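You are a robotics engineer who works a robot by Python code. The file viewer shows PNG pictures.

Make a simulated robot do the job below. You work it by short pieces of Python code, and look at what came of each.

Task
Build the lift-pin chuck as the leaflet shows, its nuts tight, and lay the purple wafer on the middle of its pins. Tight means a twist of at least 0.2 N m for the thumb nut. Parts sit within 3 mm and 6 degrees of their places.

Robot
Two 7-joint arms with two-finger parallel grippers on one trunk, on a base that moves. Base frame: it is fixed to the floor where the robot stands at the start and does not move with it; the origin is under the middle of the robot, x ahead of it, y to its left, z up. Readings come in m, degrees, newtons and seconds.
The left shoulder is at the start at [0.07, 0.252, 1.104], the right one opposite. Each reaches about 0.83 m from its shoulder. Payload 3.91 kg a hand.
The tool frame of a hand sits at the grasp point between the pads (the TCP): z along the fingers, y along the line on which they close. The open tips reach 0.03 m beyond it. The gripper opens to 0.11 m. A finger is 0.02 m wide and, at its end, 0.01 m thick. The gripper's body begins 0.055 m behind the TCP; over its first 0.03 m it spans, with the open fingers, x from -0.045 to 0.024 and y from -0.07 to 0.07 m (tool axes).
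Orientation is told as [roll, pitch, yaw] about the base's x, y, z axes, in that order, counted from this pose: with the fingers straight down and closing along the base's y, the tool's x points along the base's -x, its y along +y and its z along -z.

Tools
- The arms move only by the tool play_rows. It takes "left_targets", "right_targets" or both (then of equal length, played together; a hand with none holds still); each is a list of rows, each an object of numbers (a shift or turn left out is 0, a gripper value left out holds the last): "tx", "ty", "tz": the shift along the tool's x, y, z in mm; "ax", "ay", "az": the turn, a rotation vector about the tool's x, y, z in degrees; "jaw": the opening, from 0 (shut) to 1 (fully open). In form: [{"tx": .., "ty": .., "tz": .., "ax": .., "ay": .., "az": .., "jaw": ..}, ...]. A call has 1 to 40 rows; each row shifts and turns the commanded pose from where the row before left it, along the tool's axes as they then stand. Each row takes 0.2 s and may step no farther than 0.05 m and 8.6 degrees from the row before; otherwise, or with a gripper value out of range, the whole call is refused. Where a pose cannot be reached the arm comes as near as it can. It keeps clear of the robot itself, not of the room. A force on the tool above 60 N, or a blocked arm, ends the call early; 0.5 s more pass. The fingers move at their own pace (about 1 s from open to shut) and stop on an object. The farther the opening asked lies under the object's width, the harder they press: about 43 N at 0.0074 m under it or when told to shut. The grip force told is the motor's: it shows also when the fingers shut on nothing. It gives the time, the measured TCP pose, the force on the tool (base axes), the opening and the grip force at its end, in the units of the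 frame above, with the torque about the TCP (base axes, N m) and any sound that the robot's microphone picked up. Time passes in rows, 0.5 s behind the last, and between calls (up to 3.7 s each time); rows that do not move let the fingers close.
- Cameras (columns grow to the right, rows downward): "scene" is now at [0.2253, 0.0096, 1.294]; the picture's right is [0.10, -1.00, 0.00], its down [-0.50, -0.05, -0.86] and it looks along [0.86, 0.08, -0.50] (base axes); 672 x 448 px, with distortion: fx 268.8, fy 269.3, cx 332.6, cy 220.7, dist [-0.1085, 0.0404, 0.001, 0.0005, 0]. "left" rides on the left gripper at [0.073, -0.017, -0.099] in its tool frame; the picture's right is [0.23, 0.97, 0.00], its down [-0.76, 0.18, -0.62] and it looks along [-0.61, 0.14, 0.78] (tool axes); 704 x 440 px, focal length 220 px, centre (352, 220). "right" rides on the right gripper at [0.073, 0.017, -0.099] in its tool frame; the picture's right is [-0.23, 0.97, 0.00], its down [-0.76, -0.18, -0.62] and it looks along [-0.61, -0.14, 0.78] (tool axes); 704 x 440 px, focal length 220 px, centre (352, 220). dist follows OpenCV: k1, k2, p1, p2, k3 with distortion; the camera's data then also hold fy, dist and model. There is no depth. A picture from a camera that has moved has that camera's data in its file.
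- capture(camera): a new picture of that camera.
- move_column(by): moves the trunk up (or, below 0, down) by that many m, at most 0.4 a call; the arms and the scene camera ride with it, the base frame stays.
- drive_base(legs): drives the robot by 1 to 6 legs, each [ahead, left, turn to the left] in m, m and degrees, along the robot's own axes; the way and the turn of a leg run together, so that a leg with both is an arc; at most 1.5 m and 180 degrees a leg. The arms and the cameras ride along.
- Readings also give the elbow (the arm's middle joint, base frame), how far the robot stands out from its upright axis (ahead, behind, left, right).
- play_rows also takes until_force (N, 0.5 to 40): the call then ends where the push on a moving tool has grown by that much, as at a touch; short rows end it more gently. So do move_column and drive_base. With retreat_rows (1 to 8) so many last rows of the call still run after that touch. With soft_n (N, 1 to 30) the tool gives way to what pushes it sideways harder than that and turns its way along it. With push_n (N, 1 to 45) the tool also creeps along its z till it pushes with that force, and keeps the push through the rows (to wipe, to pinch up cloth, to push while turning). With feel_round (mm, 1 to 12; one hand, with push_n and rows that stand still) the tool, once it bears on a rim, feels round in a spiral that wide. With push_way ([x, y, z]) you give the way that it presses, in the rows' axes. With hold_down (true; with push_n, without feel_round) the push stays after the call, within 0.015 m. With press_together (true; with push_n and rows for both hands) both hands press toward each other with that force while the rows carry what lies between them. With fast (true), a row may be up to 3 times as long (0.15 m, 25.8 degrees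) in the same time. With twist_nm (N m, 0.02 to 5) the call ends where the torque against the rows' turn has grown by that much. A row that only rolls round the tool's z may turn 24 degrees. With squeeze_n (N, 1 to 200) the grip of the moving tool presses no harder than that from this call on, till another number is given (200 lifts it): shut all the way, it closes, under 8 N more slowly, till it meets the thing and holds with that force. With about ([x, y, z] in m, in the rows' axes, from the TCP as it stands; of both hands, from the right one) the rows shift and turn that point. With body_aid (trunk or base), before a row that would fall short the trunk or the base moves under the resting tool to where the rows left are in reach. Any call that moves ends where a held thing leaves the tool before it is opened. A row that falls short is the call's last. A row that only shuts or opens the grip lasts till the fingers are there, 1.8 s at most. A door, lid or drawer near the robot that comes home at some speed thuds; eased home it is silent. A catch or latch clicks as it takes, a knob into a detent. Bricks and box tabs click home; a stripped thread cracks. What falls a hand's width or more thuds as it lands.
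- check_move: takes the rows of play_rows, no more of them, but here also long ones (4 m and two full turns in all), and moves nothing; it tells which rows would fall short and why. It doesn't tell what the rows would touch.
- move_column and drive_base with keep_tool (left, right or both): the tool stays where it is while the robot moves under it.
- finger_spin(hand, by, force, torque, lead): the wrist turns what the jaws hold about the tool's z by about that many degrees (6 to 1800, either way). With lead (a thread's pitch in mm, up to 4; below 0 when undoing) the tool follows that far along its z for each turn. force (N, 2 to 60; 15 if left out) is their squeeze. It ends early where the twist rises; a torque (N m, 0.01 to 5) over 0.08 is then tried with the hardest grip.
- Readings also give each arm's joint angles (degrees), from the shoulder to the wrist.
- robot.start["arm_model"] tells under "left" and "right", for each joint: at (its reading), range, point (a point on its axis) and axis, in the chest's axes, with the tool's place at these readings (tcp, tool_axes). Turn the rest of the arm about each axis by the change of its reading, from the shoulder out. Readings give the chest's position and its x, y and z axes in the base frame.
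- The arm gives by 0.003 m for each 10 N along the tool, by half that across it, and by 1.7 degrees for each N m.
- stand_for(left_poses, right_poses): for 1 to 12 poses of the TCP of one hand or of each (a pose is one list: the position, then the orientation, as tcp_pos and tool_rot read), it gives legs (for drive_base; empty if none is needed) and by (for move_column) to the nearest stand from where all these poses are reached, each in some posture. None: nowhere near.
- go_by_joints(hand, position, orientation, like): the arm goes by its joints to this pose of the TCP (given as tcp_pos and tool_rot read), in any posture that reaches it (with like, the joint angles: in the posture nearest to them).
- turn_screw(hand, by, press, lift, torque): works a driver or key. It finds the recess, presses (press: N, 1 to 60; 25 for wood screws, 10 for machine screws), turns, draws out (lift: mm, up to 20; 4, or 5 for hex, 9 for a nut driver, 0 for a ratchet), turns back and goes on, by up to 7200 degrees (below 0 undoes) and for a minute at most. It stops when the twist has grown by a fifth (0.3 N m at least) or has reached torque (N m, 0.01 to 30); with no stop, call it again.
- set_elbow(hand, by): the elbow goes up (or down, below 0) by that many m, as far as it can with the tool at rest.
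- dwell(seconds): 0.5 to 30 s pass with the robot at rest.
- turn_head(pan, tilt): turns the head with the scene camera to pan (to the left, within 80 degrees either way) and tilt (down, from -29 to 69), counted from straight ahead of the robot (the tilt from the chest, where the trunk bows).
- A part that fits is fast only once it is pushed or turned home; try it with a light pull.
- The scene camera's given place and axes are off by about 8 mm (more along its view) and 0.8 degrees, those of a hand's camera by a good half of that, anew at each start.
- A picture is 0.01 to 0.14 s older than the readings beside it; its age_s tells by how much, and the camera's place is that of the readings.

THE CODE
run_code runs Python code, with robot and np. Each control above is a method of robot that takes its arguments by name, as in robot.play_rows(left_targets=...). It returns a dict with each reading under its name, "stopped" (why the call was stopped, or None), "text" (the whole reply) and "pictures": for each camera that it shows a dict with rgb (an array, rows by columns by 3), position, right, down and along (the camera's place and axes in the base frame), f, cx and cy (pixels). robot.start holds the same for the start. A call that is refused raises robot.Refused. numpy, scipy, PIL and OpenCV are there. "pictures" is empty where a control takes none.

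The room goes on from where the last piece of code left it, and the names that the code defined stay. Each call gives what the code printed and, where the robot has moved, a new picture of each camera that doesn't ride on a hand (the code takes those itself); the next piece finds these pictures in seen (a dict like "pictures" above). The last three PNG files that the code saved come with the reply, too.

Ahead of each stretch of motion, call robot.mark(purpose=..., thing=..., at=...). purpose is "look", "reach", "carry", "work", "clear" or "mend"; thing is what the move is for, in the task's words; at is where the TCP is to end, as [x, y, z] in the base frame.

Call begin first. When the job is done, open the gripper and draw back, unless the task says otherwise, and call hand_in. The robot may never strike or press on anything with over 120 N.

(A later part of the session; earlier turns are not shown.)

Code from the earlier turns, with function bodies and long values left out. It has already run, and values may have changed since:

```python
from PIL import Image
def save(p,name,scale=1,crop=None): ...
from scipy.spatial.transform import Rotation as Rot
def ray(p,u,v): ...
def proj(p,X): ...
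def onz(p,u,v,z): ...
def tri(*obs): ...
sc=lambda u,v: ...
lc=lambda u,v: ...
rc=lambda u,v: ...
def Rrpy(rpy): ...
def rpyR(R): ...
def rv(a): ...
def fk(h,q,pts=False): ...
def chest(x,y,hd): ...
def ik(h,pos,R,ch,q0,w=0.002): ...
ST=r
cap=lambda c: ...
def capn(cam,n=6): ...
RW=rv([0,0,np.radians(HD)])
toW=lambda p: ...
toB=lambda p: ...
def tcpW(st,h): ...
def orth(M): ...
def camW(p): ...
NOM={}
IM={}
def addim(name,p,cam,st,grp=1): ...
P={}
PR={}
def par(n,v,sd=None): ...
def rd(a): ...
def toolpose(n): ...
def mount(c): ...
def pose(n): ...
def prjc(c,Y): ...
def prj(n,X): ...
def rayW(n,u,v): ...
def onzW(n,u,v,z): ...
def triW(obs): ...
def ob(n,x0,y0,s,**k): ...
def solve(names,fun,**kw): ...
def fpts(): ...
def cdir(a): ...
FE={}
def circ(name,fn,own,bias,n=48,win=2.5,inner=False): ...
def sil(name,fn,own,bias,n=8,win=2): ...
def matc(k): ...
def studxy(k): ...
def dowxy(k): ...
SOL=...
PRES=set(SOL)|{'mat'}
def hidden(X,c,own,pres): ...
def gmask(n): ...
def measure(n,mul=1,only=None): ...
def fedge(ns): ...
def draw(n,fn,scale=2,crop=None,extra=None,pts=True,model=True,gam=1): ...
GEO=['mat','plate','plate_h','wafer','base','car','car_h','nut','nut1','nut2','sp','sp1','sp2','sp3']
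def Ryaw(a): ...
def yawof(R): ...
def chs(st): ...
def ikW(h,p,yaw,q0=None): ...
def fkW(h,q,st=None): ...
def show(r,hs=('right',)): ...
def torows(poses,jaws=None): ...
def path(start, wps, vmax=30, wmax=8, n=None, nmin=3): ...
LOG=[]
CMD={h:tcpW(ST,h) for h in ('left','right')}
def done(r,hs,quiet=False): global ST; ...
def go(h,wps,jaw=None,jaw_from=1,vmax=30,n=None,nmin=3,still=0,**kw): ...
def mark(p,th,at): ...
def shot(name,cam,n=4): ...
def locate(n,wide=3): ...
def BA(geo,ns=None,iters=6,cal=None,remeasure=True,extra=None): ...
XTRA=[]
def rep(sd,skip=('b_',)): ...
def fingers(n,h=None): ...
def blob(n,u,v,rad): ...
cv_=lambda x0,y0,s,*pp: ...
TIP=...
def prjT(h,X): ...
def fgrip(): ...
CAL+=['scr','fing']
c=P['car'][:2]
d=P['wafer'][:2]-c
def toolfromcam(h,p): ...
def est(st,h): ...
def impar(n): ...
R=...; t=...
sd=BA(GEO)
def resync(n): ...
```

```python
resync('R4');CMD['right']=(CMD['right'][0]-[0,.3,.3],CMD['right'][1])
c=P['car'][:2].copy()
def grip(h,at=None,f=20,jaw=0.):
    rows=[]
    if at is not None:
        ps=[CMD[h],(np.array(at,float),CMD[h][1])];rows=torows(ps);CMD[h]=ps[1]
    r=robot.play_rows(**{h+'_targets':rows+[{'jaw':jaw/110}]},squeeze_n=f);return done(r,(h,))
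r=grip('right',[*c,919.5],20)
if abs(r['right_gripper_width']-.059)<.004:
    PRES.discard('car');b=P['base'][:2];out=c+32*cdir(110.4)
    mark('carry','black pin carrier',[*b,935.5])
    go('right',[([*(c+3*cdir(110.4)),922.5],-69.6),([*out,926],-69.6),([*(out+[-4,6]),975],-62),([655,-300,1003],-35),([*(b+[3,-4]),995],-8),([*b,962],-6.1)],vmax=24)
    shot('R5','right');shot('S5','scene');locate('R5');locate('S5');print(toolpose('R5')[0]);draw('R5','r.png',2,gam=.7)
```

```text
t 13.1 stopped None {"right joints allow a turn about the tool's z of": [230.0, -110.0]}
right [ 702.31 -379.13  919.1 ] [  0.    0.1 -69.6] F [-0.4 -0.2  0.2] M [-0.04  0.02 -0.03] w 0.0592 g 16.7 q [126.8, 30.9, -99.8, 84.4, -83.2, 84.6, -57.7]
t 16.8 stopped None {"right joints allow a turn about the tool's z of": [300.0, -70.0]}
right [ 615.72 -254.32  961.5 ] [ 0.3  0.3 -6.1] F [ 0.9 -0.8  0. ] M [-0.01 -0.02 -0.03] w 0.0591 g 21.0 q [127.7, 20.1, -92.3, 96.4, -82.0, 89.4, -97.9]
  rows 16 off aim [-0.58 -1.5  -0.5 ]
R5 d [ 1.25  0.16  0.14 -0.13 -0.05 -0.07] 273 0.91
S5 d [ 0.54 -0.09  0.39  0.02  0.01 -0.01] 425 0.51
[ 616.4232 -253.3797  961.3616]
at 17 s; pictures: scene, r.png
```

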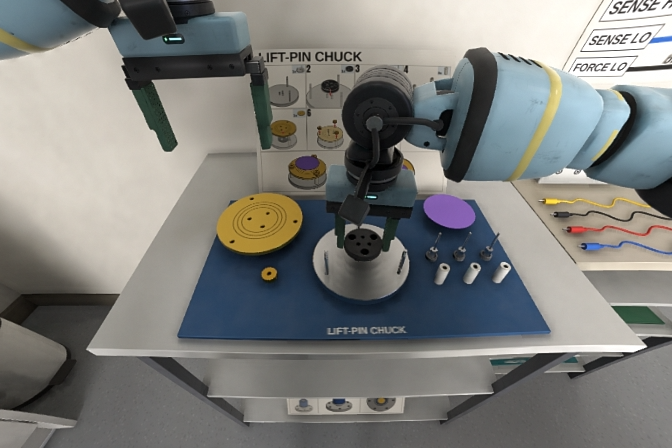

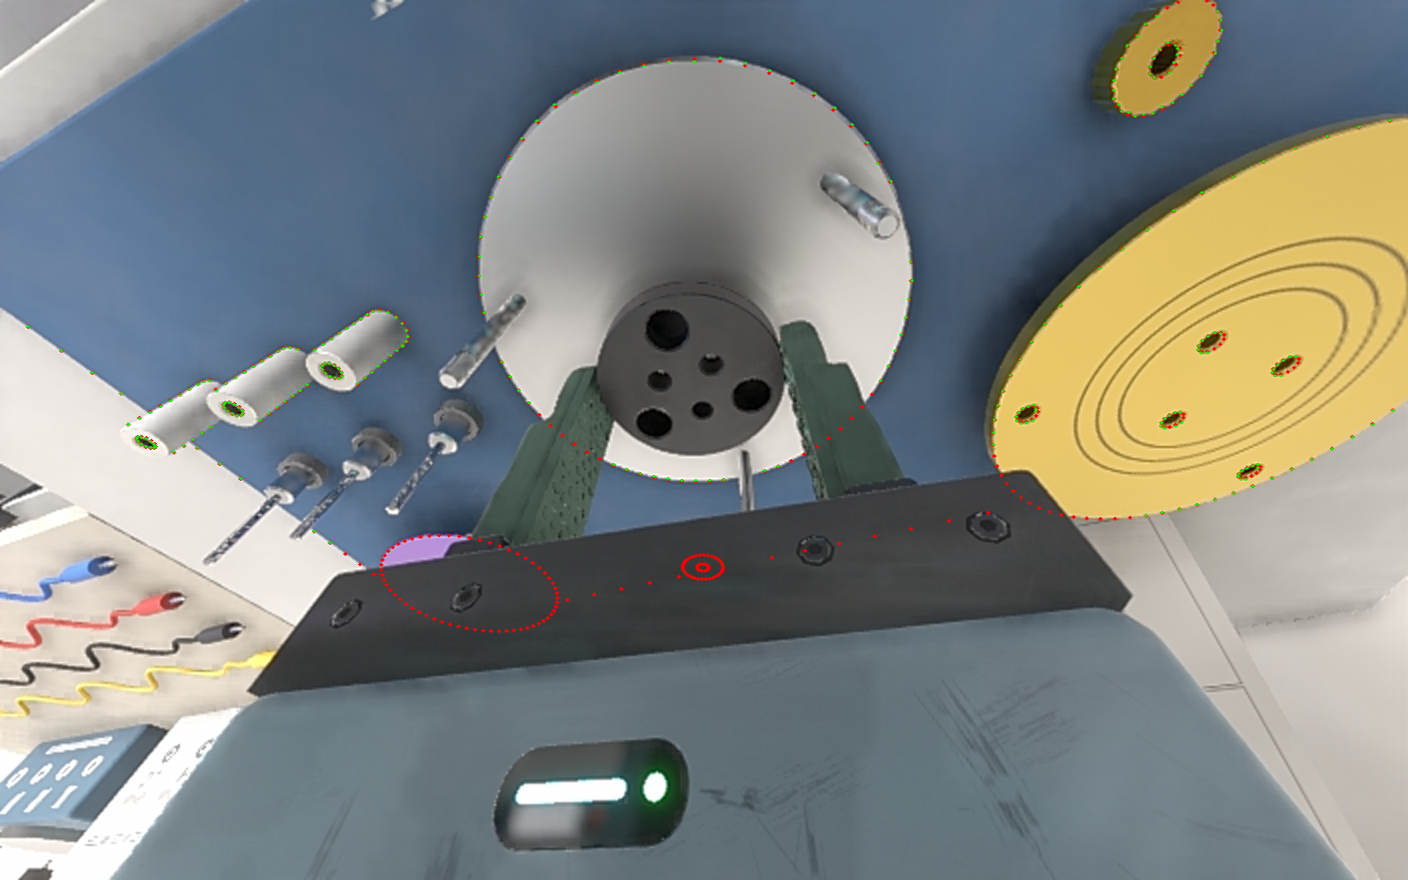

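```python
dz=P['base'][2]-906.06
par('stud',[0.2,66,960.4+dz,2.5,3,2.4],[5,2,5,1,1,1])
for k in range(3):
    o='stud%d'%k
    sil(o+'s',lambda k=k:(*studxy(k),P['base'][2]+2,P['stud'][2]-16,P['stud'][3]),o,'met',10,1.5)
    sil(o+'t',lambda k=k:(*studxy(k),P['stud'][2]-12,P['stud'][2]-1,P['stud'][4]),o,'met',6,1.5)
    circ(o+'c',lambda k=k:(*studxy(k),P['stud'][2]-.6,P['stud'][4]),o,'met',16,1.5)
    FE[o+'c']['sel']=lambda s,c,k=k:(np.stack([np.cos(s),np.sin(s)],1)@(c[:2]-studxy(k)))<0
    SOL[o]=lambda k=k:[(*studxy(k),P['base'][2],P['stud'][2],P['stud'][3])]
    PRES.add(o)
    for n in IM: IM[n]['pres'].add(o)
SOL['base']=lambda:[(*P['base'][:2],P['mat'][2],P['base'][2],P['base'][3])]
def mkcar(nm,x,y,z,a):
    par(nm,[x,y,z,a],10)
    circ(nm,lambda:(*P[nm][:3],P['car'][3]),nm,'car',40)
    for k in range(3):
        circ(nm+'H%d'%k,lambda k=k:(*(P[nm][:2]+P['car_h'][1]*cdir(P[nm][3]+60+120*k)),P[nm][2],P['car_h'][3]),nm,'carh',20,1.5,True)
        circ(nm+'h%d'%k,lambda k=k:(*(P[nm][:2]+P['car_h'][2]*cdir(P[nm][3]+120*k)),P[nm][2],P['car_h'][4]),nm,'carh',12,1.5,True)
    SOL[nm]=lambda:[(*P[nm][:2],P[nm][2]-12,P[nm][2],P['car'][3])]
t,R=toolpose('R5');mkcar('car5',t[0],t[1],t[2]-21.2,0)
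for n in ('R5','S5'): IM[n]['pres'].add('car5')
def fit(names,ns,only,muls=(2.5,1.5,1)):
    for mul in muls:
        for n in ns: measure(n,mul,only)
        solve(names,lambda:fedge(ns),max_nfev=20)
    r=fedge(ns);print({m:P[m].round(2) for m in names},len(r),r.std().round(2))
    for n in ns: measure(n)
fit(['car5'],['R5','S5'],{'car5'})
for i in '123': P['pin'+i]=P['sp'+i]+[47.7,0]
P['pin'][[0,2]]+=dz
fit(['stud'],['R2','R3','R5','L1','S1'],{'stud0','stud1','stud2'})
GEO+=['stud']
BA(GEO+['car5']);sd=BA(GEO+['car5']);rep(sd,('b_','k_'));print(toolpose('R5')[0],rpyR(toolpose('R5')[1]))
draw('R5','r.png',5,(200,20,480,260),gam=.7)
D=np.array([[*(dowxy(k)+2.5*cdir(a)),z] for k in range(3) for a in range(0,360,45) for z in (P['base'][2],P['base'][2]+12)])
Image.fromarray(np.hstack([draw('L1',None,14,(172,45,222,95),D,model=False),draw('S1',None,14,(337,230,387,280),D,model=False)])).save('f.png')
```

```text
{'car5': array([ 616.64, -253.51,  939.93,    0.17])} 140 1.02
{'stud': array([  0.25,  66.3 , 958.02,   2.81,   2.95,   2.4 ])} 353 1.1
mat [ 635.99 -252.49  886.39    0.19  149.39  269.64] +- [18.5   0.41  0.99  0.08 18.5   0.45]
plate [690.29 -72.41 918.44  78.09] +- [0.52 0.5  0.99 0.16]
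plate_h [145.19  66.16  20.04   4.45   4.32] +- [0.11 0.15 0.1  0.11 0.1 ]
wafer [ 722.98 -434.86  911.12   50.09] +- [0.41 0.49 0.99 0.16]
base [ 615.84 -252.92  901.95   79.9 ] +- [0.37 0.37 0.99 0.14]
car [ 702.42 -380.01  898.29   29.89] +- [0.38 0.42 0.99 0.12]
car_h [-3.32 19.97  9.9   6.32  3.56] +- [0.18 0.07 0.07 0.06 0.07]
nut [900.55  12.2    4.02] +- [0.99 0.05 0.06]
nut1 [ 584.24 -103.78] +- [0.47 0.46]
nut2 [ 761.97 -301.66] +- [0.44 0.42]
sp [921.81   8.25   3.18] +- [0.97 0.06 0.08]
sp1 [ 577.89 -378.37] +- [0.37 0.4 ]
sp2 [ 578.12 -428.48] +- [0.39 0.44]
sp3 [ 578.21 -478.62] +- [0.42 0.49]
stud [  0.19  66.19 958.2    2.86   3.13   2.4 ] +- [0.08 0.11 0.96 0.05 0.05 1.  ]
car5 [ 616.42 -253.74  939.84    0.12] +- [0.44 0.39 1.05 0.26]
m_scene [-3.29 13.16  7.98  1.03  0.16  0.16] +- [0.9  1.02 1.51 0.15 0.1  0.07]
m_left [ 4.74 -2.44  3.14 -0.05  0.08 -0.14] +- [0.17 0.47 0.86 0.1  0.08 0.06]
m_right [ 5.37  0.32  0.88 -0.39 -0.53 -0.06] +- [0.21 0.46 0.87 0.08 0.07 0.06]
odo [ 0.14  0.16 -0.02] +- [0.75 0.95 0.07]
scr [ 23.21 -63.82  24.93  45.42] +- [0.39 0.83 0.22 0.38]
fing [ 9.42 55.48 29.77] +- [0.13 0.27 0.67]
d_S0 [ 0.09  0.31 -0.63  0.    0.03  0.01] +- [0.93 0.94 0.84 0.06 0.07 0.07]
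d_L0 [-0.17  0.09 -0.39  0.   -0.02 -0.05] +- [0.58 0.58 0.47 0.06 0.07 0.07]
d_R0 [ 0.16 -0.16  0.05  0.04 -0.02  0.02] +- [0.59 0.59 0.52 0.06 0.06 0.06]
d_S1 [ 0.09 -0.15 -0.    0.   -0.03  0.01] +- [0.76 0.77 0.74 0.06 0.07 0.06]
d_S1a [-0.33 -0.17 -0.32 -0.01  0.01  0.01] +- [0.79 0.77 0.76 0.06 0.07 0.06]
d_L1 [-0.47 -0.16  0.21  0.03  0.01  0.01] +- [0.47 0.49 0.42 0.06 0.07 0.06]
d_R1 [-0.35 -0.69 -0.1   0.04  0.01  0.03] +- [0.51 0.47 0.48 0.05 0.06 0.04]
d_R2 [-0.34  0.07 -0.01  0.03  0.05  0.04] +- [0.39 0.36 0.33 0.06 0.07 0.04]
d_S2 [-0.01  0.05  0.11 -0.   -0.03 -0.03] +- [0.76 0.77 0.74 0.06 0.07 0.06]
d_R3 [-0.14  0.23  0.39  0.01  0.01  0.02] +- [0.36 0.34 0.33 0.06 0.06 0.04]
d_R4 [ 0.3   0.66 -0.23 -0.02 -0.04 -0.06] +- [0.36 0.34 0.35 0.06 0.06 0.04]
d_R5 [ 1.   -0.07  0.17 -0.09  0.   -0.06] +- [0.35 0.33 0.32 0.04 0.06 0.04]
d_S5 [ 0.26  0.03  0.27  0.    0.   -0.01] +- [0.77 0.77 0.75 0.06 0.07 0.06]
[ 616.1688 -253.6039  961.3925] [ 0.2195  0.2561 -6.1045]
at 17 s; pictures: r.png, f.png
```

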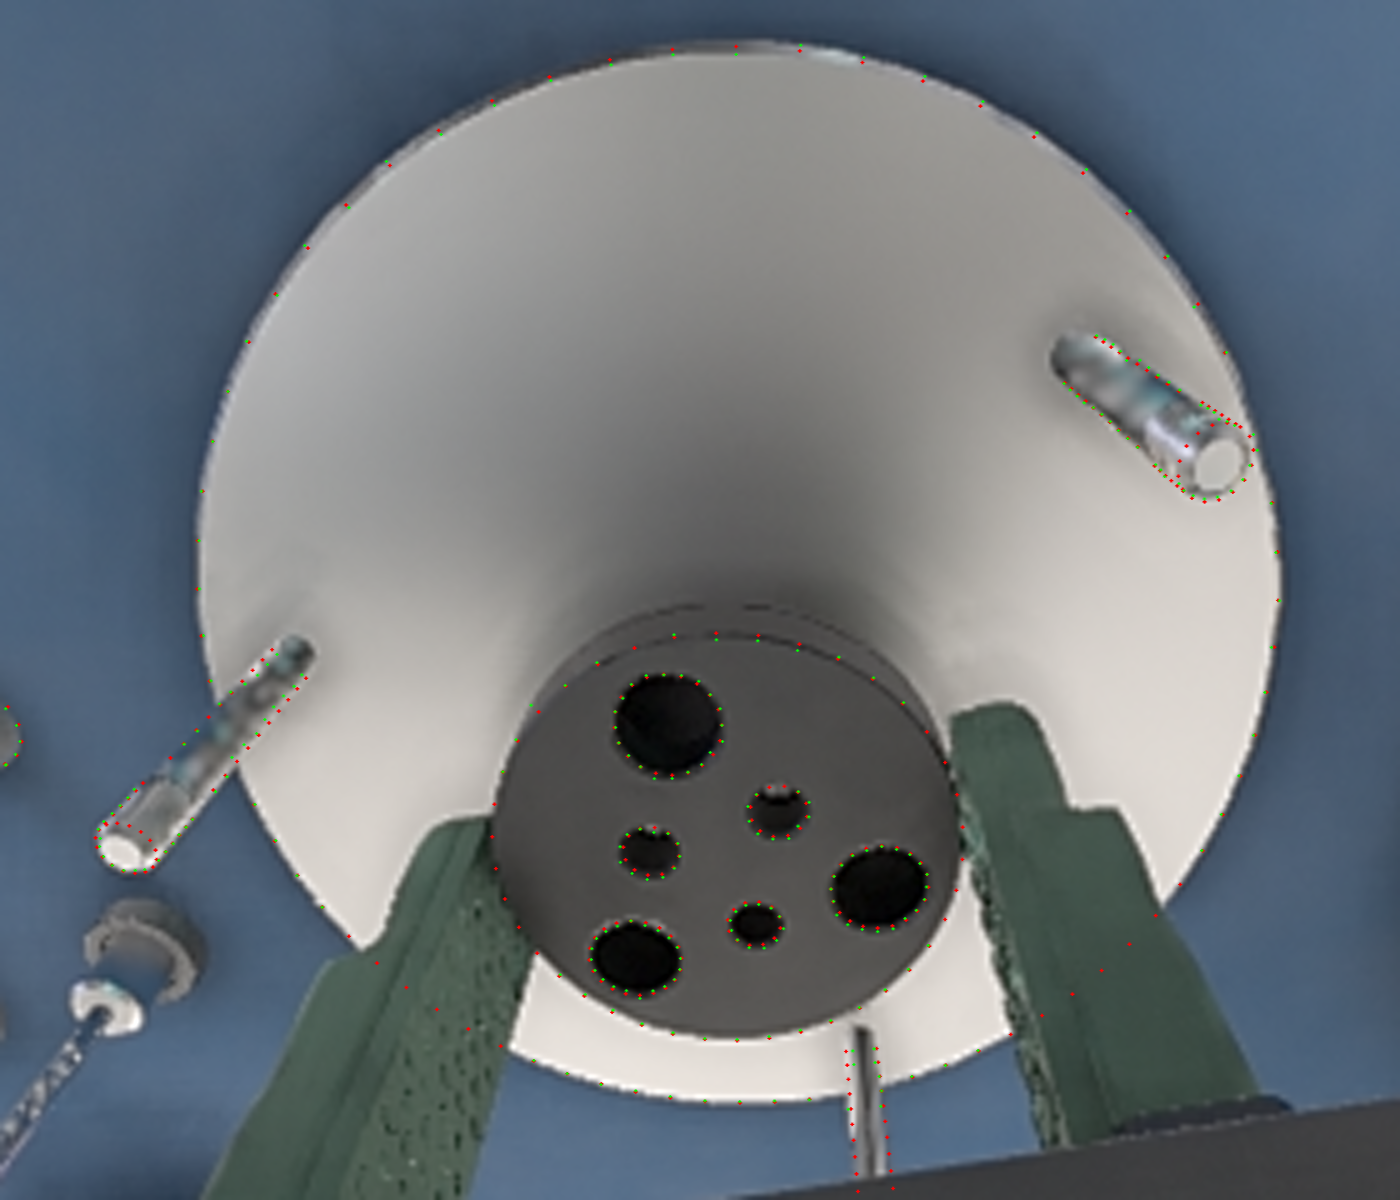

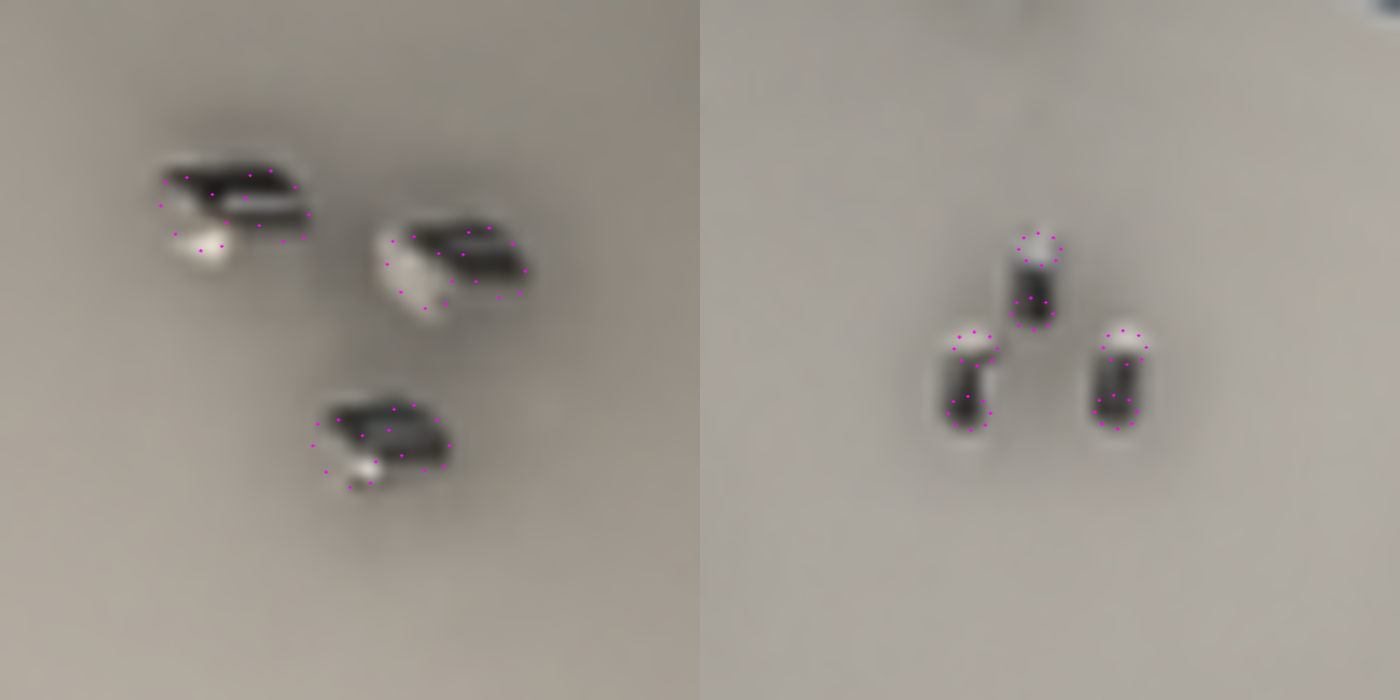

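```python
p=CMD['right'][0]+[-.55,.6,0]
r=go('right',[(p+[0,0,-7],-6.05),(p+[0,0,-28],-6.05)],vmax=4,until_force=5)
print(r['text'][:300])
shot('R6','right');shot('S6','scene');t,R=IM['R6']['ref'];mkcar('car6',*P['base'][:2],t[2]-21.4,0.2)
for n in ('R6','S6'): IM[n]['pres'].add('car6');IM[n]['skip']={'car6'};locate(n);IM[n]['skip']=set()
fit(['car6'],['R6','S6'],{'car6'});print(toolpose('R6')[0],p);draw('R6','r.png',4,(180,40,520,280),gam=.7,model=False)
```

```text
t 19.6 stopped stopped in row 9 (right hand): the force on the tool changed by as much as was asked; the commanded pose now lies on the row's line, as far along as the tool got {"right joints allow a turn about the tool's z of": [270.0, -70.0], 'stopped in row 9 (right hand)': "the force on the tool changed by as much as was asked; the commanded pose now lies on the row's line, as far along as the tool got"}
right [ 615.02 -253.5   936.4 ] [ 0.1  0.1 -6.1] F [0.8 0.8 0.6] M [-0.06  0.02 -0.01] w 0.0591 g 21.3 q [126.9, 20.0, -95.0, 97.1, -83.4, 86.6, -97.3]
  rows 9 off aim [-0.73 -1.28  2.4 ]
t: 19.6
left_tcp_pos: [0.6219, 0.1096, 1.1296]
left_tool_rot: [0.0, -0.1, 16.1]
left_wrist_force: [0.4, -0.2, 0.3]
left_moment: [-0.06, -0.01, 0.03]
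left_gripper_width: 0.11
left_grip_force: 0.1
left_joint angles: [132.9, 27.6, -70.3, 89.4, -77.3, 115.5, -113.3]
left_elbow: [0.4227, 0.3046, 1.1828]

R6 d [ 0.42  0.62 -0.82 -0.07  0.05 -0.08] 320 1.01
S6 d [ 0.39 -0.06  0.28 -0.01  0.03 -0.  ] 450 0.6
{'car6': array([ 615.29, -253.2 ,  914.19,   -0.08])} 123 1.12
[ 615.0397 -252.9828  935.7905] [ 615.7502 -252.2198  962.    ]
at 20 s; pictures: scene, r.png
```

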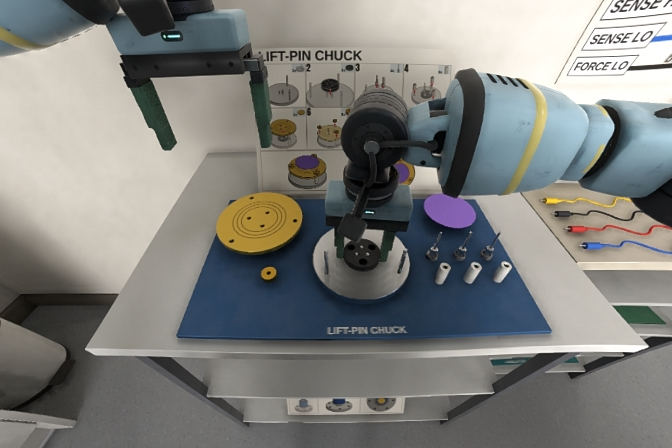

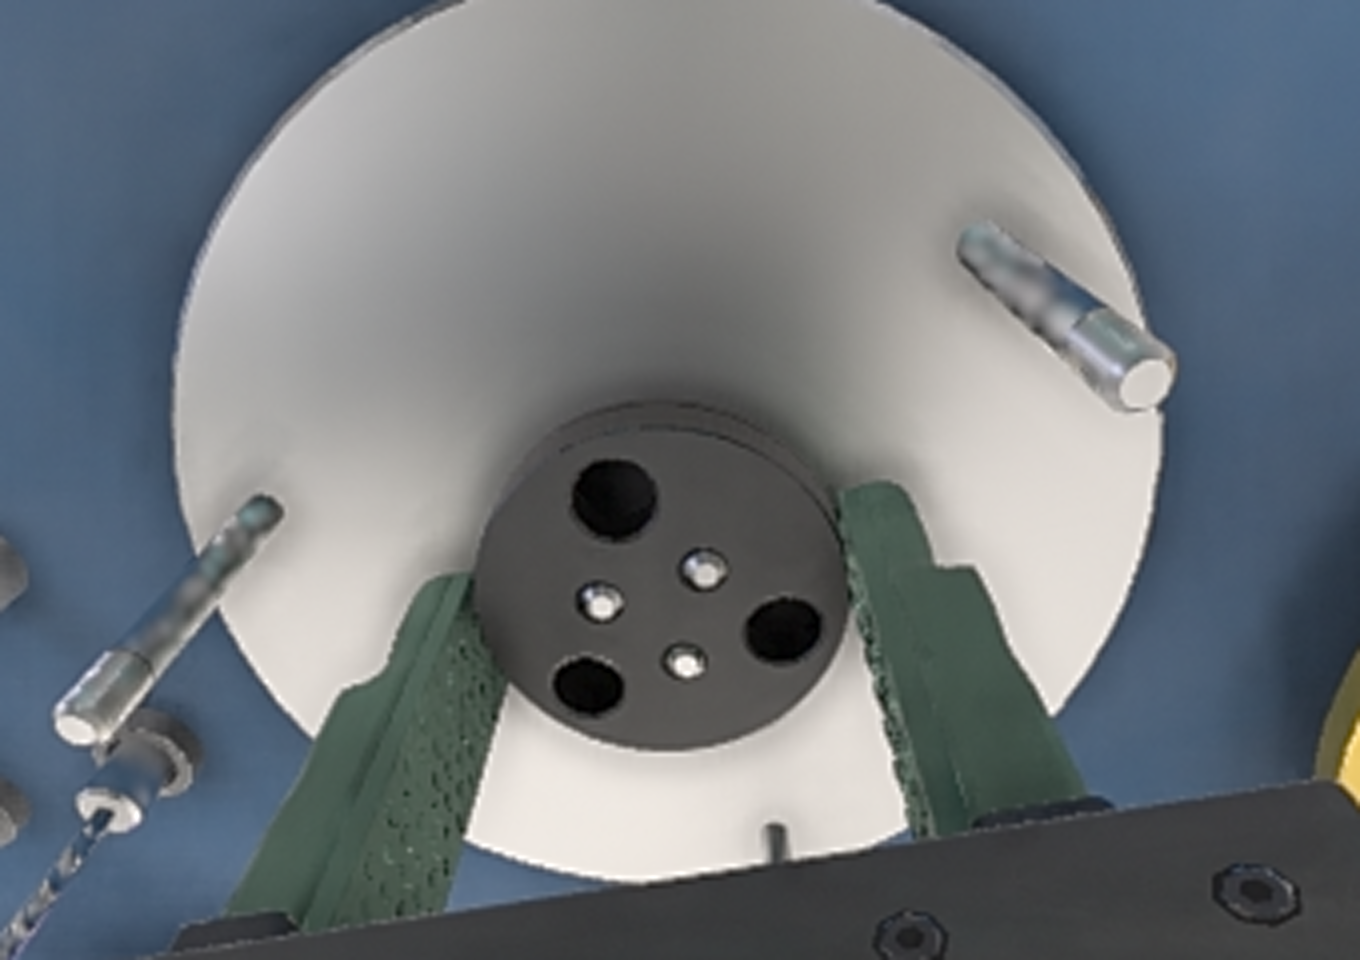

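```python
zc=triW([('R5',440/2,441/2),('R3',486/2,304/2)]);zt=triW([('R5',391/2,510/2),('R3',434/2,357/2)]);print(zc,zt)
par('pin',[zt[2]+1.5,2,zc[2],5.5],[3,1,3,1]);par('cup',[894,9.5],[3,2])
def mkpin(n,x,y,dz=0,cup=False):
    par(n,[x,y,dz],[5,5,.01 if cup else 5])
    circ(n+'c',lambda:(*P[n][:2],P['pin'][2]+P[n][2],P['pin'][3]),n,'met',24,1.5)
    sil(n+'s',lambda:(*P[n][:2],P['pin'][2]+P[n][2]+12,P['pin'][0]+P[n][2]-2,P['pin'][1]),n,'met',8,1.3)
    def g(s,c):
        o=np.r_[P[n][:2],P['pin'][0]+P[n][2]-P['pin'][1]];d=c-o;d/=np.linalg.norm(d);a=np.cross([0,0,1],d);a/=np.linalg.norm(a);b=np.cross(d,a)
        return o+P['pin'][1]*(np.cos(s)[:,None]*a+np.sin(s)[:,None]*b)
    FE[n+'t']=dict(g=g,s=np.linspace(0,np.pi,7),own=n,bias='met',win=1.5,inner=False)
    if cup: circ(n+'cup',lambda:(*P[n][:2],*P['cup']),n,'met',24,1.5)
    SOL[n]=lambda:[(*P[n][:2],P['mat'][2]+P[n][2],P['pin'][0]+P[n][2]-3,P['pin'][1]),(*P[n][:2],P['mat'][2]+P[n][2],P['pin'][2]+P[n][2],P['pin'][3])]
for i in '123': mkpin('pin'+i,*(P['sp'+i]+zc[:2]-P['sp1']),0,True)
pn=['pin1','pin2','pin3']
fit(pn+['pin','cup'],['R2','R3','R4','R5','R6','L1'],set(pn),(1.5,1,1))
Image.fromarray(np.hstack([draw('R5',None,6,(90,180,250,300),gam=.7),draw('R3',None,6,(200,110,280,230),gam=.7)])).save('f.png')
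```

```text
[ 625.6178 -378.5655  906.8558] [ 626.3723 -378.2107  947.6772]
{'pin1': array([ 626.08, -378.11,   -0.  ]), 'pin2': array([ 626.34, -428.07,    0.  ]), 'pin3': array([ 626.51, -478.38,    0.  ]), 'pin': array([949.13,   1.92, 907.57,   6.18]), 'cup': array([893.34,  10.26])} 756 0.94
at 20 s; pictures: f.png
```

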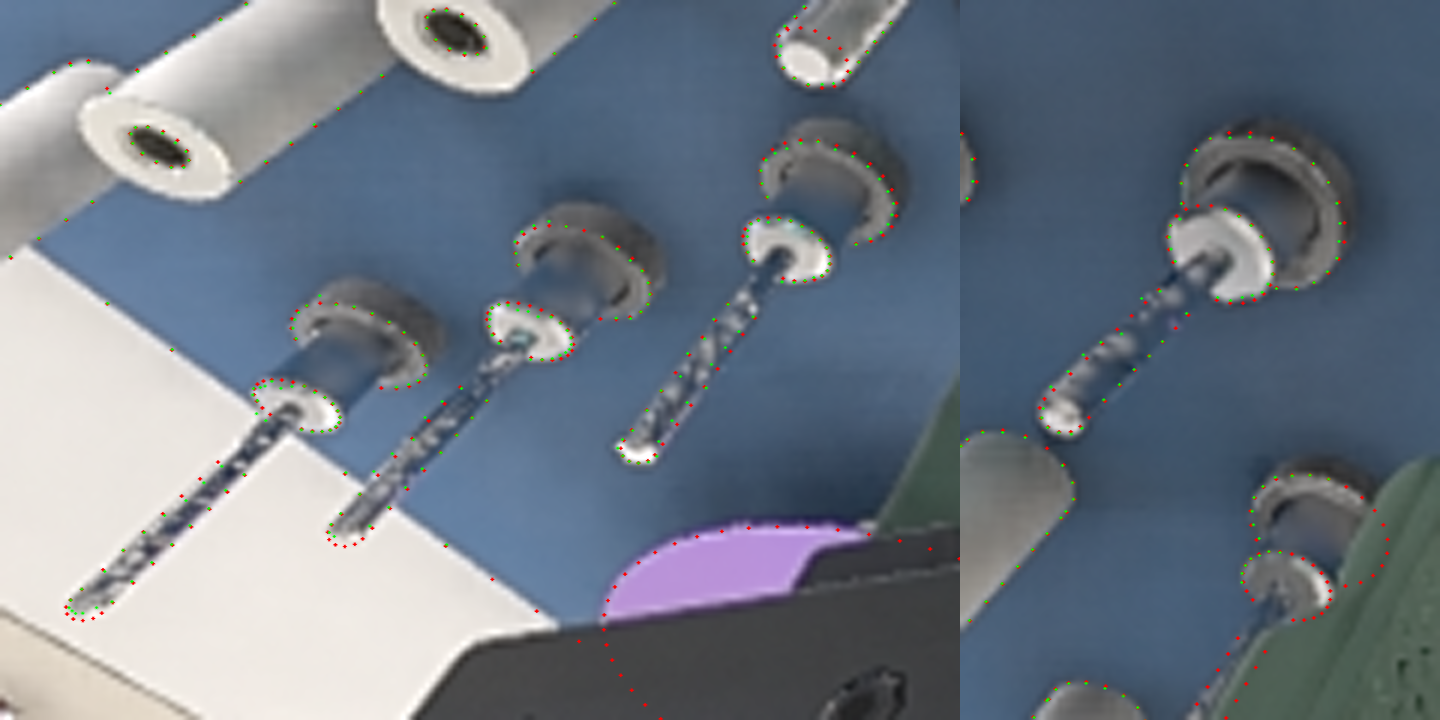

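```python
def go(h,wps,jaw=None,vmax=30,n=None,nmin=3,pre=0,post=(),**kw):
    ps=path(CMD[h],wps,vmax,n=n,nmin=nmin)
    for d in post: ps.append((ps[-1][0]+d,ps[-1][1]))
    ps=[ps[0]]*pre+ps;J=[None]*len(ps)
    if jaw is not None:
        for i,j in (jaw.items() if isinstance(jaw,dict) else [(1,jaw)]): J[min(i,len(ps)-1)]=j
    r=robot.play_rows(**{h+'_targets':torows(ps,J)},**kw);done(r,(h,));e=est(r,h)[0]
    if any(k in kw for k in ('feel_round','soft_n')): CMD[h]=(e,ps[-1][1])
    elif r['stopped'] or 'push_n' in kw: CMD[h]=(np.r_[ps[-1][0][:2],e[2]] if np.linalg.norm((e-ps[-1][0])[:2])<2.5 else e,ps[-1][1])
    else: CMD[h]=ps[-1]
    print('  rows',len(ps)-1,'est',e.round(2),'off aim',(e-ps[-1][0]).round(2));return r
def show(r,hs=('right',)):
    print('t',r['t'],'stopped',r['stopped'],{k:v for k,v in r.items() if k not in robot.start and not k.startswith('stopped in') and 'joints allow' not in k})
    for h in hs:
        t,R=tcpW(r,h);print(h,t.round(2),rpyR(R).round(2),'F',(RW.T@r[h+'_wrist_force']).round(1),'M',(RW.T@r[h+'_moment']).round(2),'w',r[h+'_gripper_width'],'g',r[h+'_grip_force'],'q',r[h+'_joint angles'])
CMD['right']=(np.array([615.35,-252.8,935.8]),Ryaw(-6.05));p=CMD['right'][0]
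mark('clear','black pin carrier',p+[0,0,20])
r=robot.play_rows(right_targets=[{'jaw':68/110}]);done(r,('right',))
PRES.add('car6');q=P['pin1'][:2]
mark('reach','lift pin',[*q,928.5])
go('right',[(p+[0,0,20],-6),([620,-300,988],-3),([*(q+[0,8]),990],0),([*q,972],0),([*q,931],0)],jaw={4:26},vmax=26,post=[[0,0,-1.8],[0,0,-.7]])
shot('R7','right');shot('S7','scene');locate('R7');locate('S7');print(toolpose('R7')[0],CMD['right'][0]);draw('R7','r.png',2,gam=.7)
```

```text
t 20.1 stopped None {'left_mean force': [-0.15, -0.11, 0.35], 'right_mean force': [0.38, -0.09, -0.21]}
right [ 615.02 -253.5   936.3 ] [ 0.1  0.1 -6.1] F [ 0.8  0.4 -0.2] M [ 0.03 -0.01 -0.05] w 0.0677 g 0.0 q [126.9, 20.0, -95.0, 97.1, -83.4, 86.6, -97.3]
t 23.5 stopped None {}
right [ 626.42 -378.46  927.9 ] [-0.2  0.2 -0.2] F [-0.6 -0.2 -0.1] M [ 0.01  0.01 -0.01] w 0.0254 g 0.1 q [125.9, 38.6, -94.7, 104.3, -85.5, 88.2, -114.4]
  rows 14 est [ 626.79 -378.37  928.05] off aim [ 0.72 -0.26 -0.45]
R7 d [-0.36  0.57 -0.14 -0.03  0.08 -0.07] 487 1.0
S7 d [ 0.28 -0.05  0.07  0.01  0.   -0.01] 643 0.69
[ 626.4301 -377.8031  927.9068] [ 626.0755 -378.1109  928.5   ]
at 24 s; pictures: scene, r.png
```

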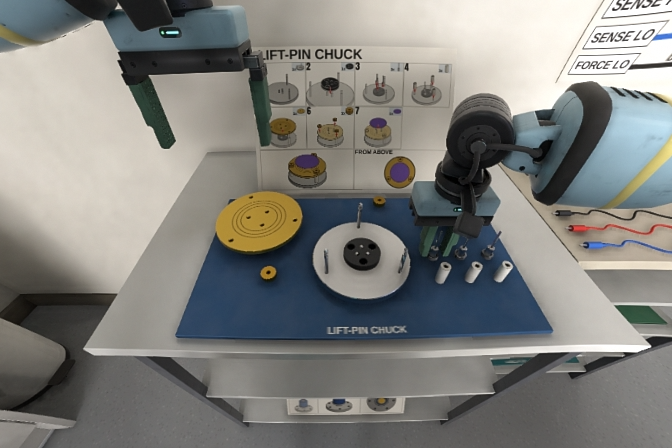

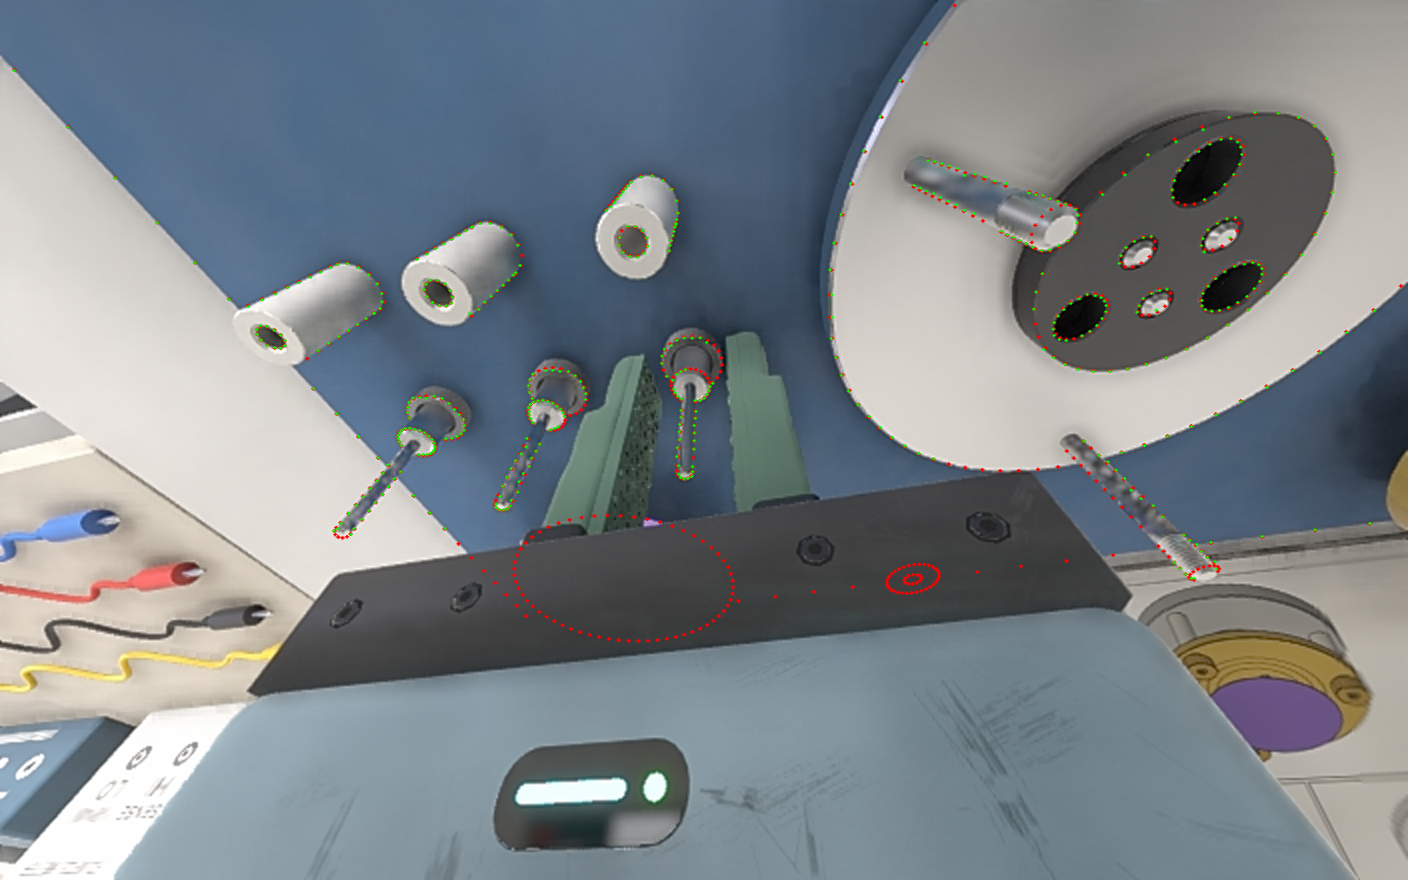

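```python
GEO+=['car6','pin','cup']+pn
sd=BA(GEO)
for m in ('mat','base','car6','car_h','stud','sp','sp1','sp2','sp3','pin','pin1','pin2','pin3','cup','m_right','k_right','d_R5','d_R6','d_R7'): print(m,P[m].round(2),sd[m].round(2))
t,R=toolpose('R7');offp=np.r_[P['pin1'][:2],P['mat'][2]]-t;print('pin bottom - tcp',offp)
def sock(k,car='car6'): return P[car][:2]+P['car_h'][1]*cdir(P[car][3]+60+120*k)
r=grip('right',None,15)
if abs(r['right_gripper_width']-.0115)<.003:
    PRES.discard('pin1');p=CMD['right'][0];s=sock(0)-[offp[0],0];zh=P['car6'][2]-offp[2]+3
    mark('carry','lift pin',[*s,zh-11])
    go('right',[(p+[0,0,14],0),([626,-350,972],0),([*(s+[0,-22]),977],0),([*s,zh+2.5],0)],vmax=24,post=[[0,0,-1.8],[0,0,-.7]])
    shot('R8','right');shot('S8','scene');t=IM['R8']['ref'][0];mkpin('pinA',t[0]+offp[0],t[1],t[2]+offp[2]-P['mat'][2])
    for n in ('R8','S8'): IM[n]['pres'].add('pinA');locate(n)
    print(toolpose('R8')[0],CMD['right'][0],sock(0));fit(['pinA'],['R8','S8'],{'pinA'},(1,1));draw('R8','r.png',8,(270,100,420,250),gam=.6)
```

```text
mat [ 631.1  -252.54  886.62    0.22  154.05  269.47] [15.1   0.19  0.33  0.07 15.1   0.38]
base [ 615.74 -252.96  902.04   79.91] [0.18 0.11 0.32 0.12]
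car6 [ 615.42 -253.29  914.13    0.16] [0.19 0.13 0.32 0.16]
car_h [-3.32 20.    9.93  6.27  3.63] [0.18 0.05 0.06 0.04 0.05]
stud [  0.2   66.17 958.05   2.83   3.09   2.4 ] [0.07 0.09 0.32 0.03 0.03 1.  ]
sp [921.92   8.19   3.25] [0.31 0.04 0.06]
sp1 [ 577.97 -378.33] [0.22 0.2 ]
sp2 [ 578.17 -428.44] [0.25 0.26]
sp3 [ 578.3  -478.57] [0.29 0.32]
pin [949.21   1.89 907.75   6.07] [0.32 0.04 0.31 0.04]
pin1 [ 626.12 -378.05   -0.  ] [0.21 0.2  0.01]
pin2 [ 626.34 -428.07    0.  ] [0.24 0.26 0.01]
pin3 [ 626.49 -478.1     0.  ] [0.28 0.33 0.01]
cup [893.52  10.25] [0.32 0.05]
m_right [ 5.42  0.19  0.9  -0.4  -0.56 -0.07] [0.17 0.26 0.45 0.06 0.06 0.05]
k_right [219.47 351.36 218.98] [0.21 0.17 0.24]
d_R5 [ 1.   -0.12  0.3  -0.07 -0.02 -0.03] [0.21 0.15 0.25 0.04 0.05 0.03]
d_R6 [ 0.41  0.53 -0.63 -0.04  0.02 -0.04] [0.22 0.16 0.26 0.04 0.05 0.03]
d_R7 [-0.27  0.54 -0.02 -0.04  0.   -0.04] [0.26 0.21 0.27 0.04 0.05 0.04]
pin bottom - tcp [ -0.401   -0.2144 -41.408 ]
t 24.9 stopped None {'left_mean force': [-0.13, 0.03, 0.14], 'right_mean force': [-0.36, -0.06, -0.03]}
right [ 626.42 -378.46  927.8 ] [-0.2  0.2 -0.2] F [0.3 0.2 0.4] M [0.07 0.05 0.  ] w 0.0109 g 15.9 q [125.9, 38.6, -94.7, 104.3, -85.5, 88.2, -114.4]
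t 27.5 stopped None {}
right [ 624.7  -236.93  958.8 ] [-0.1  0.1 -0.1] F [-0.7  0.5 -1.2] M [0.03 0.02 0.02] w 0.0109 g 16.0 q [128.3, 16.5, -93.2, 92.0, -81.6, 89.1, -104.7]
  rows 12 est [ 624.78 -236.65  958.05] off aim [-0.99 -0.71 -0.49]
R8 d [ 0.97  0.82  0.93 -0.1  -0.06 -0.1 ] 586 0.92
S8 d [ 0.13 -0.42  0.1   0.02 -0.01  0.03] 680 0.67
[ 625.7488 -235.8282  958.9825] [ 625.7673 -235.9427  958.5408] [ 625.3664 -235.9427]
Traceback (most recent call last):
  File "code7", line 79, in solve
    s=least_squares(f,x0,x_scale='jac',**kw);f(s.x);return s
  File "code7", line 78, in f
    return np.concatenate([fun()]+[(P[n]-PR[n][0])/PR[n][1] for n in names if n in PR])
                           ~~~^^
  File "code18", line 26, in <lambda>
    solve(names,lambda:fedge(ns),max_nfev=20)
                       ~~~~~^^^^
  File "code8", line 107, in fedge
    r=np.concatenate(r);return np.sign(r)*np.sqrt(2*np.log1p(r*r/2))
ValueError: need at least one array to concatenate
at 27 s; pictures: scene
```

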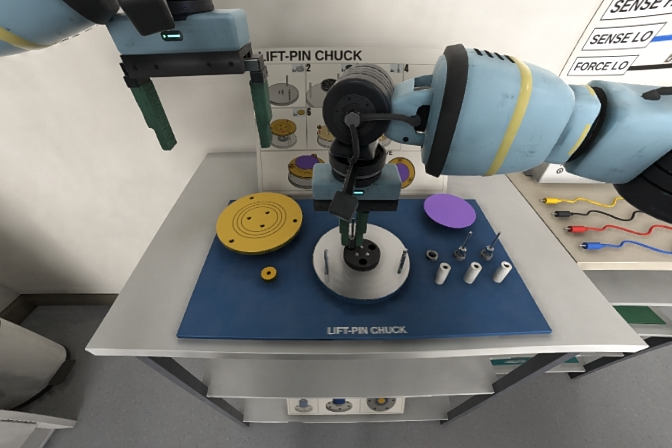

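```python
def ring(xy,z,r,n=24): return np.array([[*(np.array(xy)+r*cdir(a)),z] for a in np.arange(n)*360/n])
def pinview(n,offp,k):
    t=toolpose(n)[0];b=t+[offp[0],0,offp[2]];h=P['pin'][2]-P['mat'][2];L=P['pin'][0]-P['mat'][2]
    X=np.vstack([ring(b[:2],b[2],6),ring(b[:2],b[2]+h,6),ring(b[:2],b[2]+L-1,1.9,8),ring(sock(k),P['car6'][2],6.27)])
    print('pin bottom - socket',(b-np.r_[sock(k),P['car6'][2]]).round(2))
    Image.fromarray(np.hstack([draw(n,None,10,(315,145,380,250),X,model=False,gam=.6),draw(n,None,10,(315,145,380,250),None,model=False,gam=.6)])).save('r.png')
    return b[:2]-sock(k)
for n in ('R8','S8'): IM[n]['skip']={'pinA'}
e=pinview('R8',offp,0)
```

```text
pin bottom - socket [-0.02  0.11  3.44]
at 27 s; pictures: r.png
```

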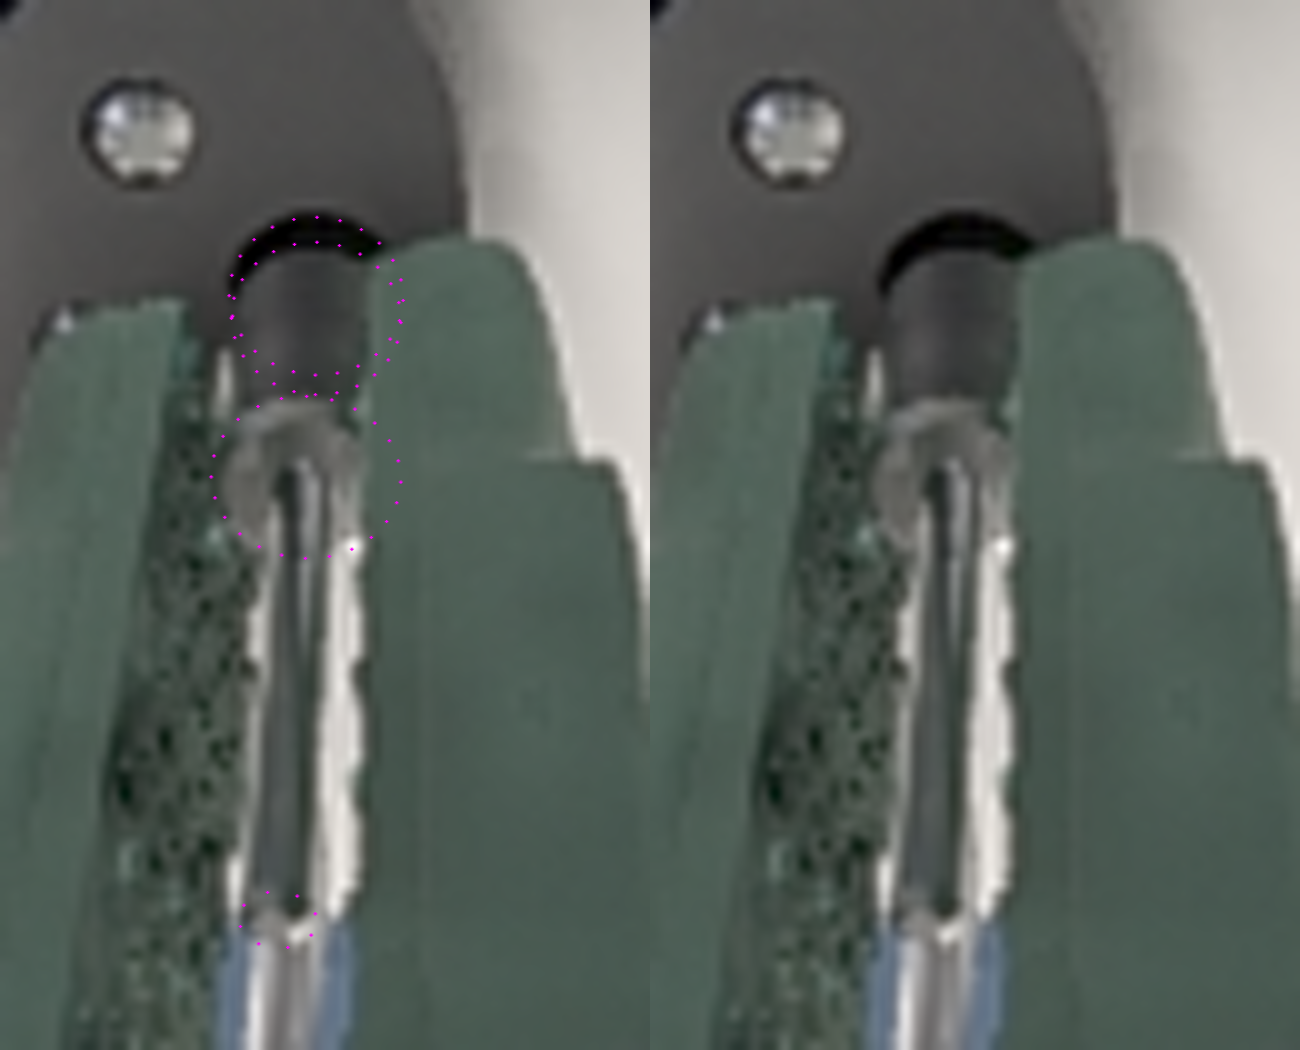

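```python
p=CMD['right'][0].copy()
r=go('right',[(p+[0,-.1,-14],0)],vmax=2.5,until_force=5)
shot('R9','right');locate('R9');print(toolpose('R9')[0]);e=pinview('R9',offp,0)
```

```text
t 29.8 stopped stopped in row 8 (right hand): the force on the tool changed by as much as was asked; the commanded pose now lies on the row's line, as far along as the tool got {}
right [ 624.94 -237.52  946.9 ] [-0.1  0.1 -0. ] F [-0.5  0.2  0.4] M [-0.   -0.04  0.02] w 0.0109 g 15.9 q [127.2, 16.6, -93.8, 92.2, -82.7, 88.2, -104.6]
  rows 8 est [ 625.26 -237.23  946.1 ] off aim [-0.51 -1.18  1.56]
R9 d [ 0.72  1.03  0.87 -0.07 -0.01 -0.13] 539 0.99
[ 625.9805 -236.2001  946.972 ]
pin bottom - socket [ 0.21 -0.26 -8.57]
at 30 s; pictures: scene, r.png
```

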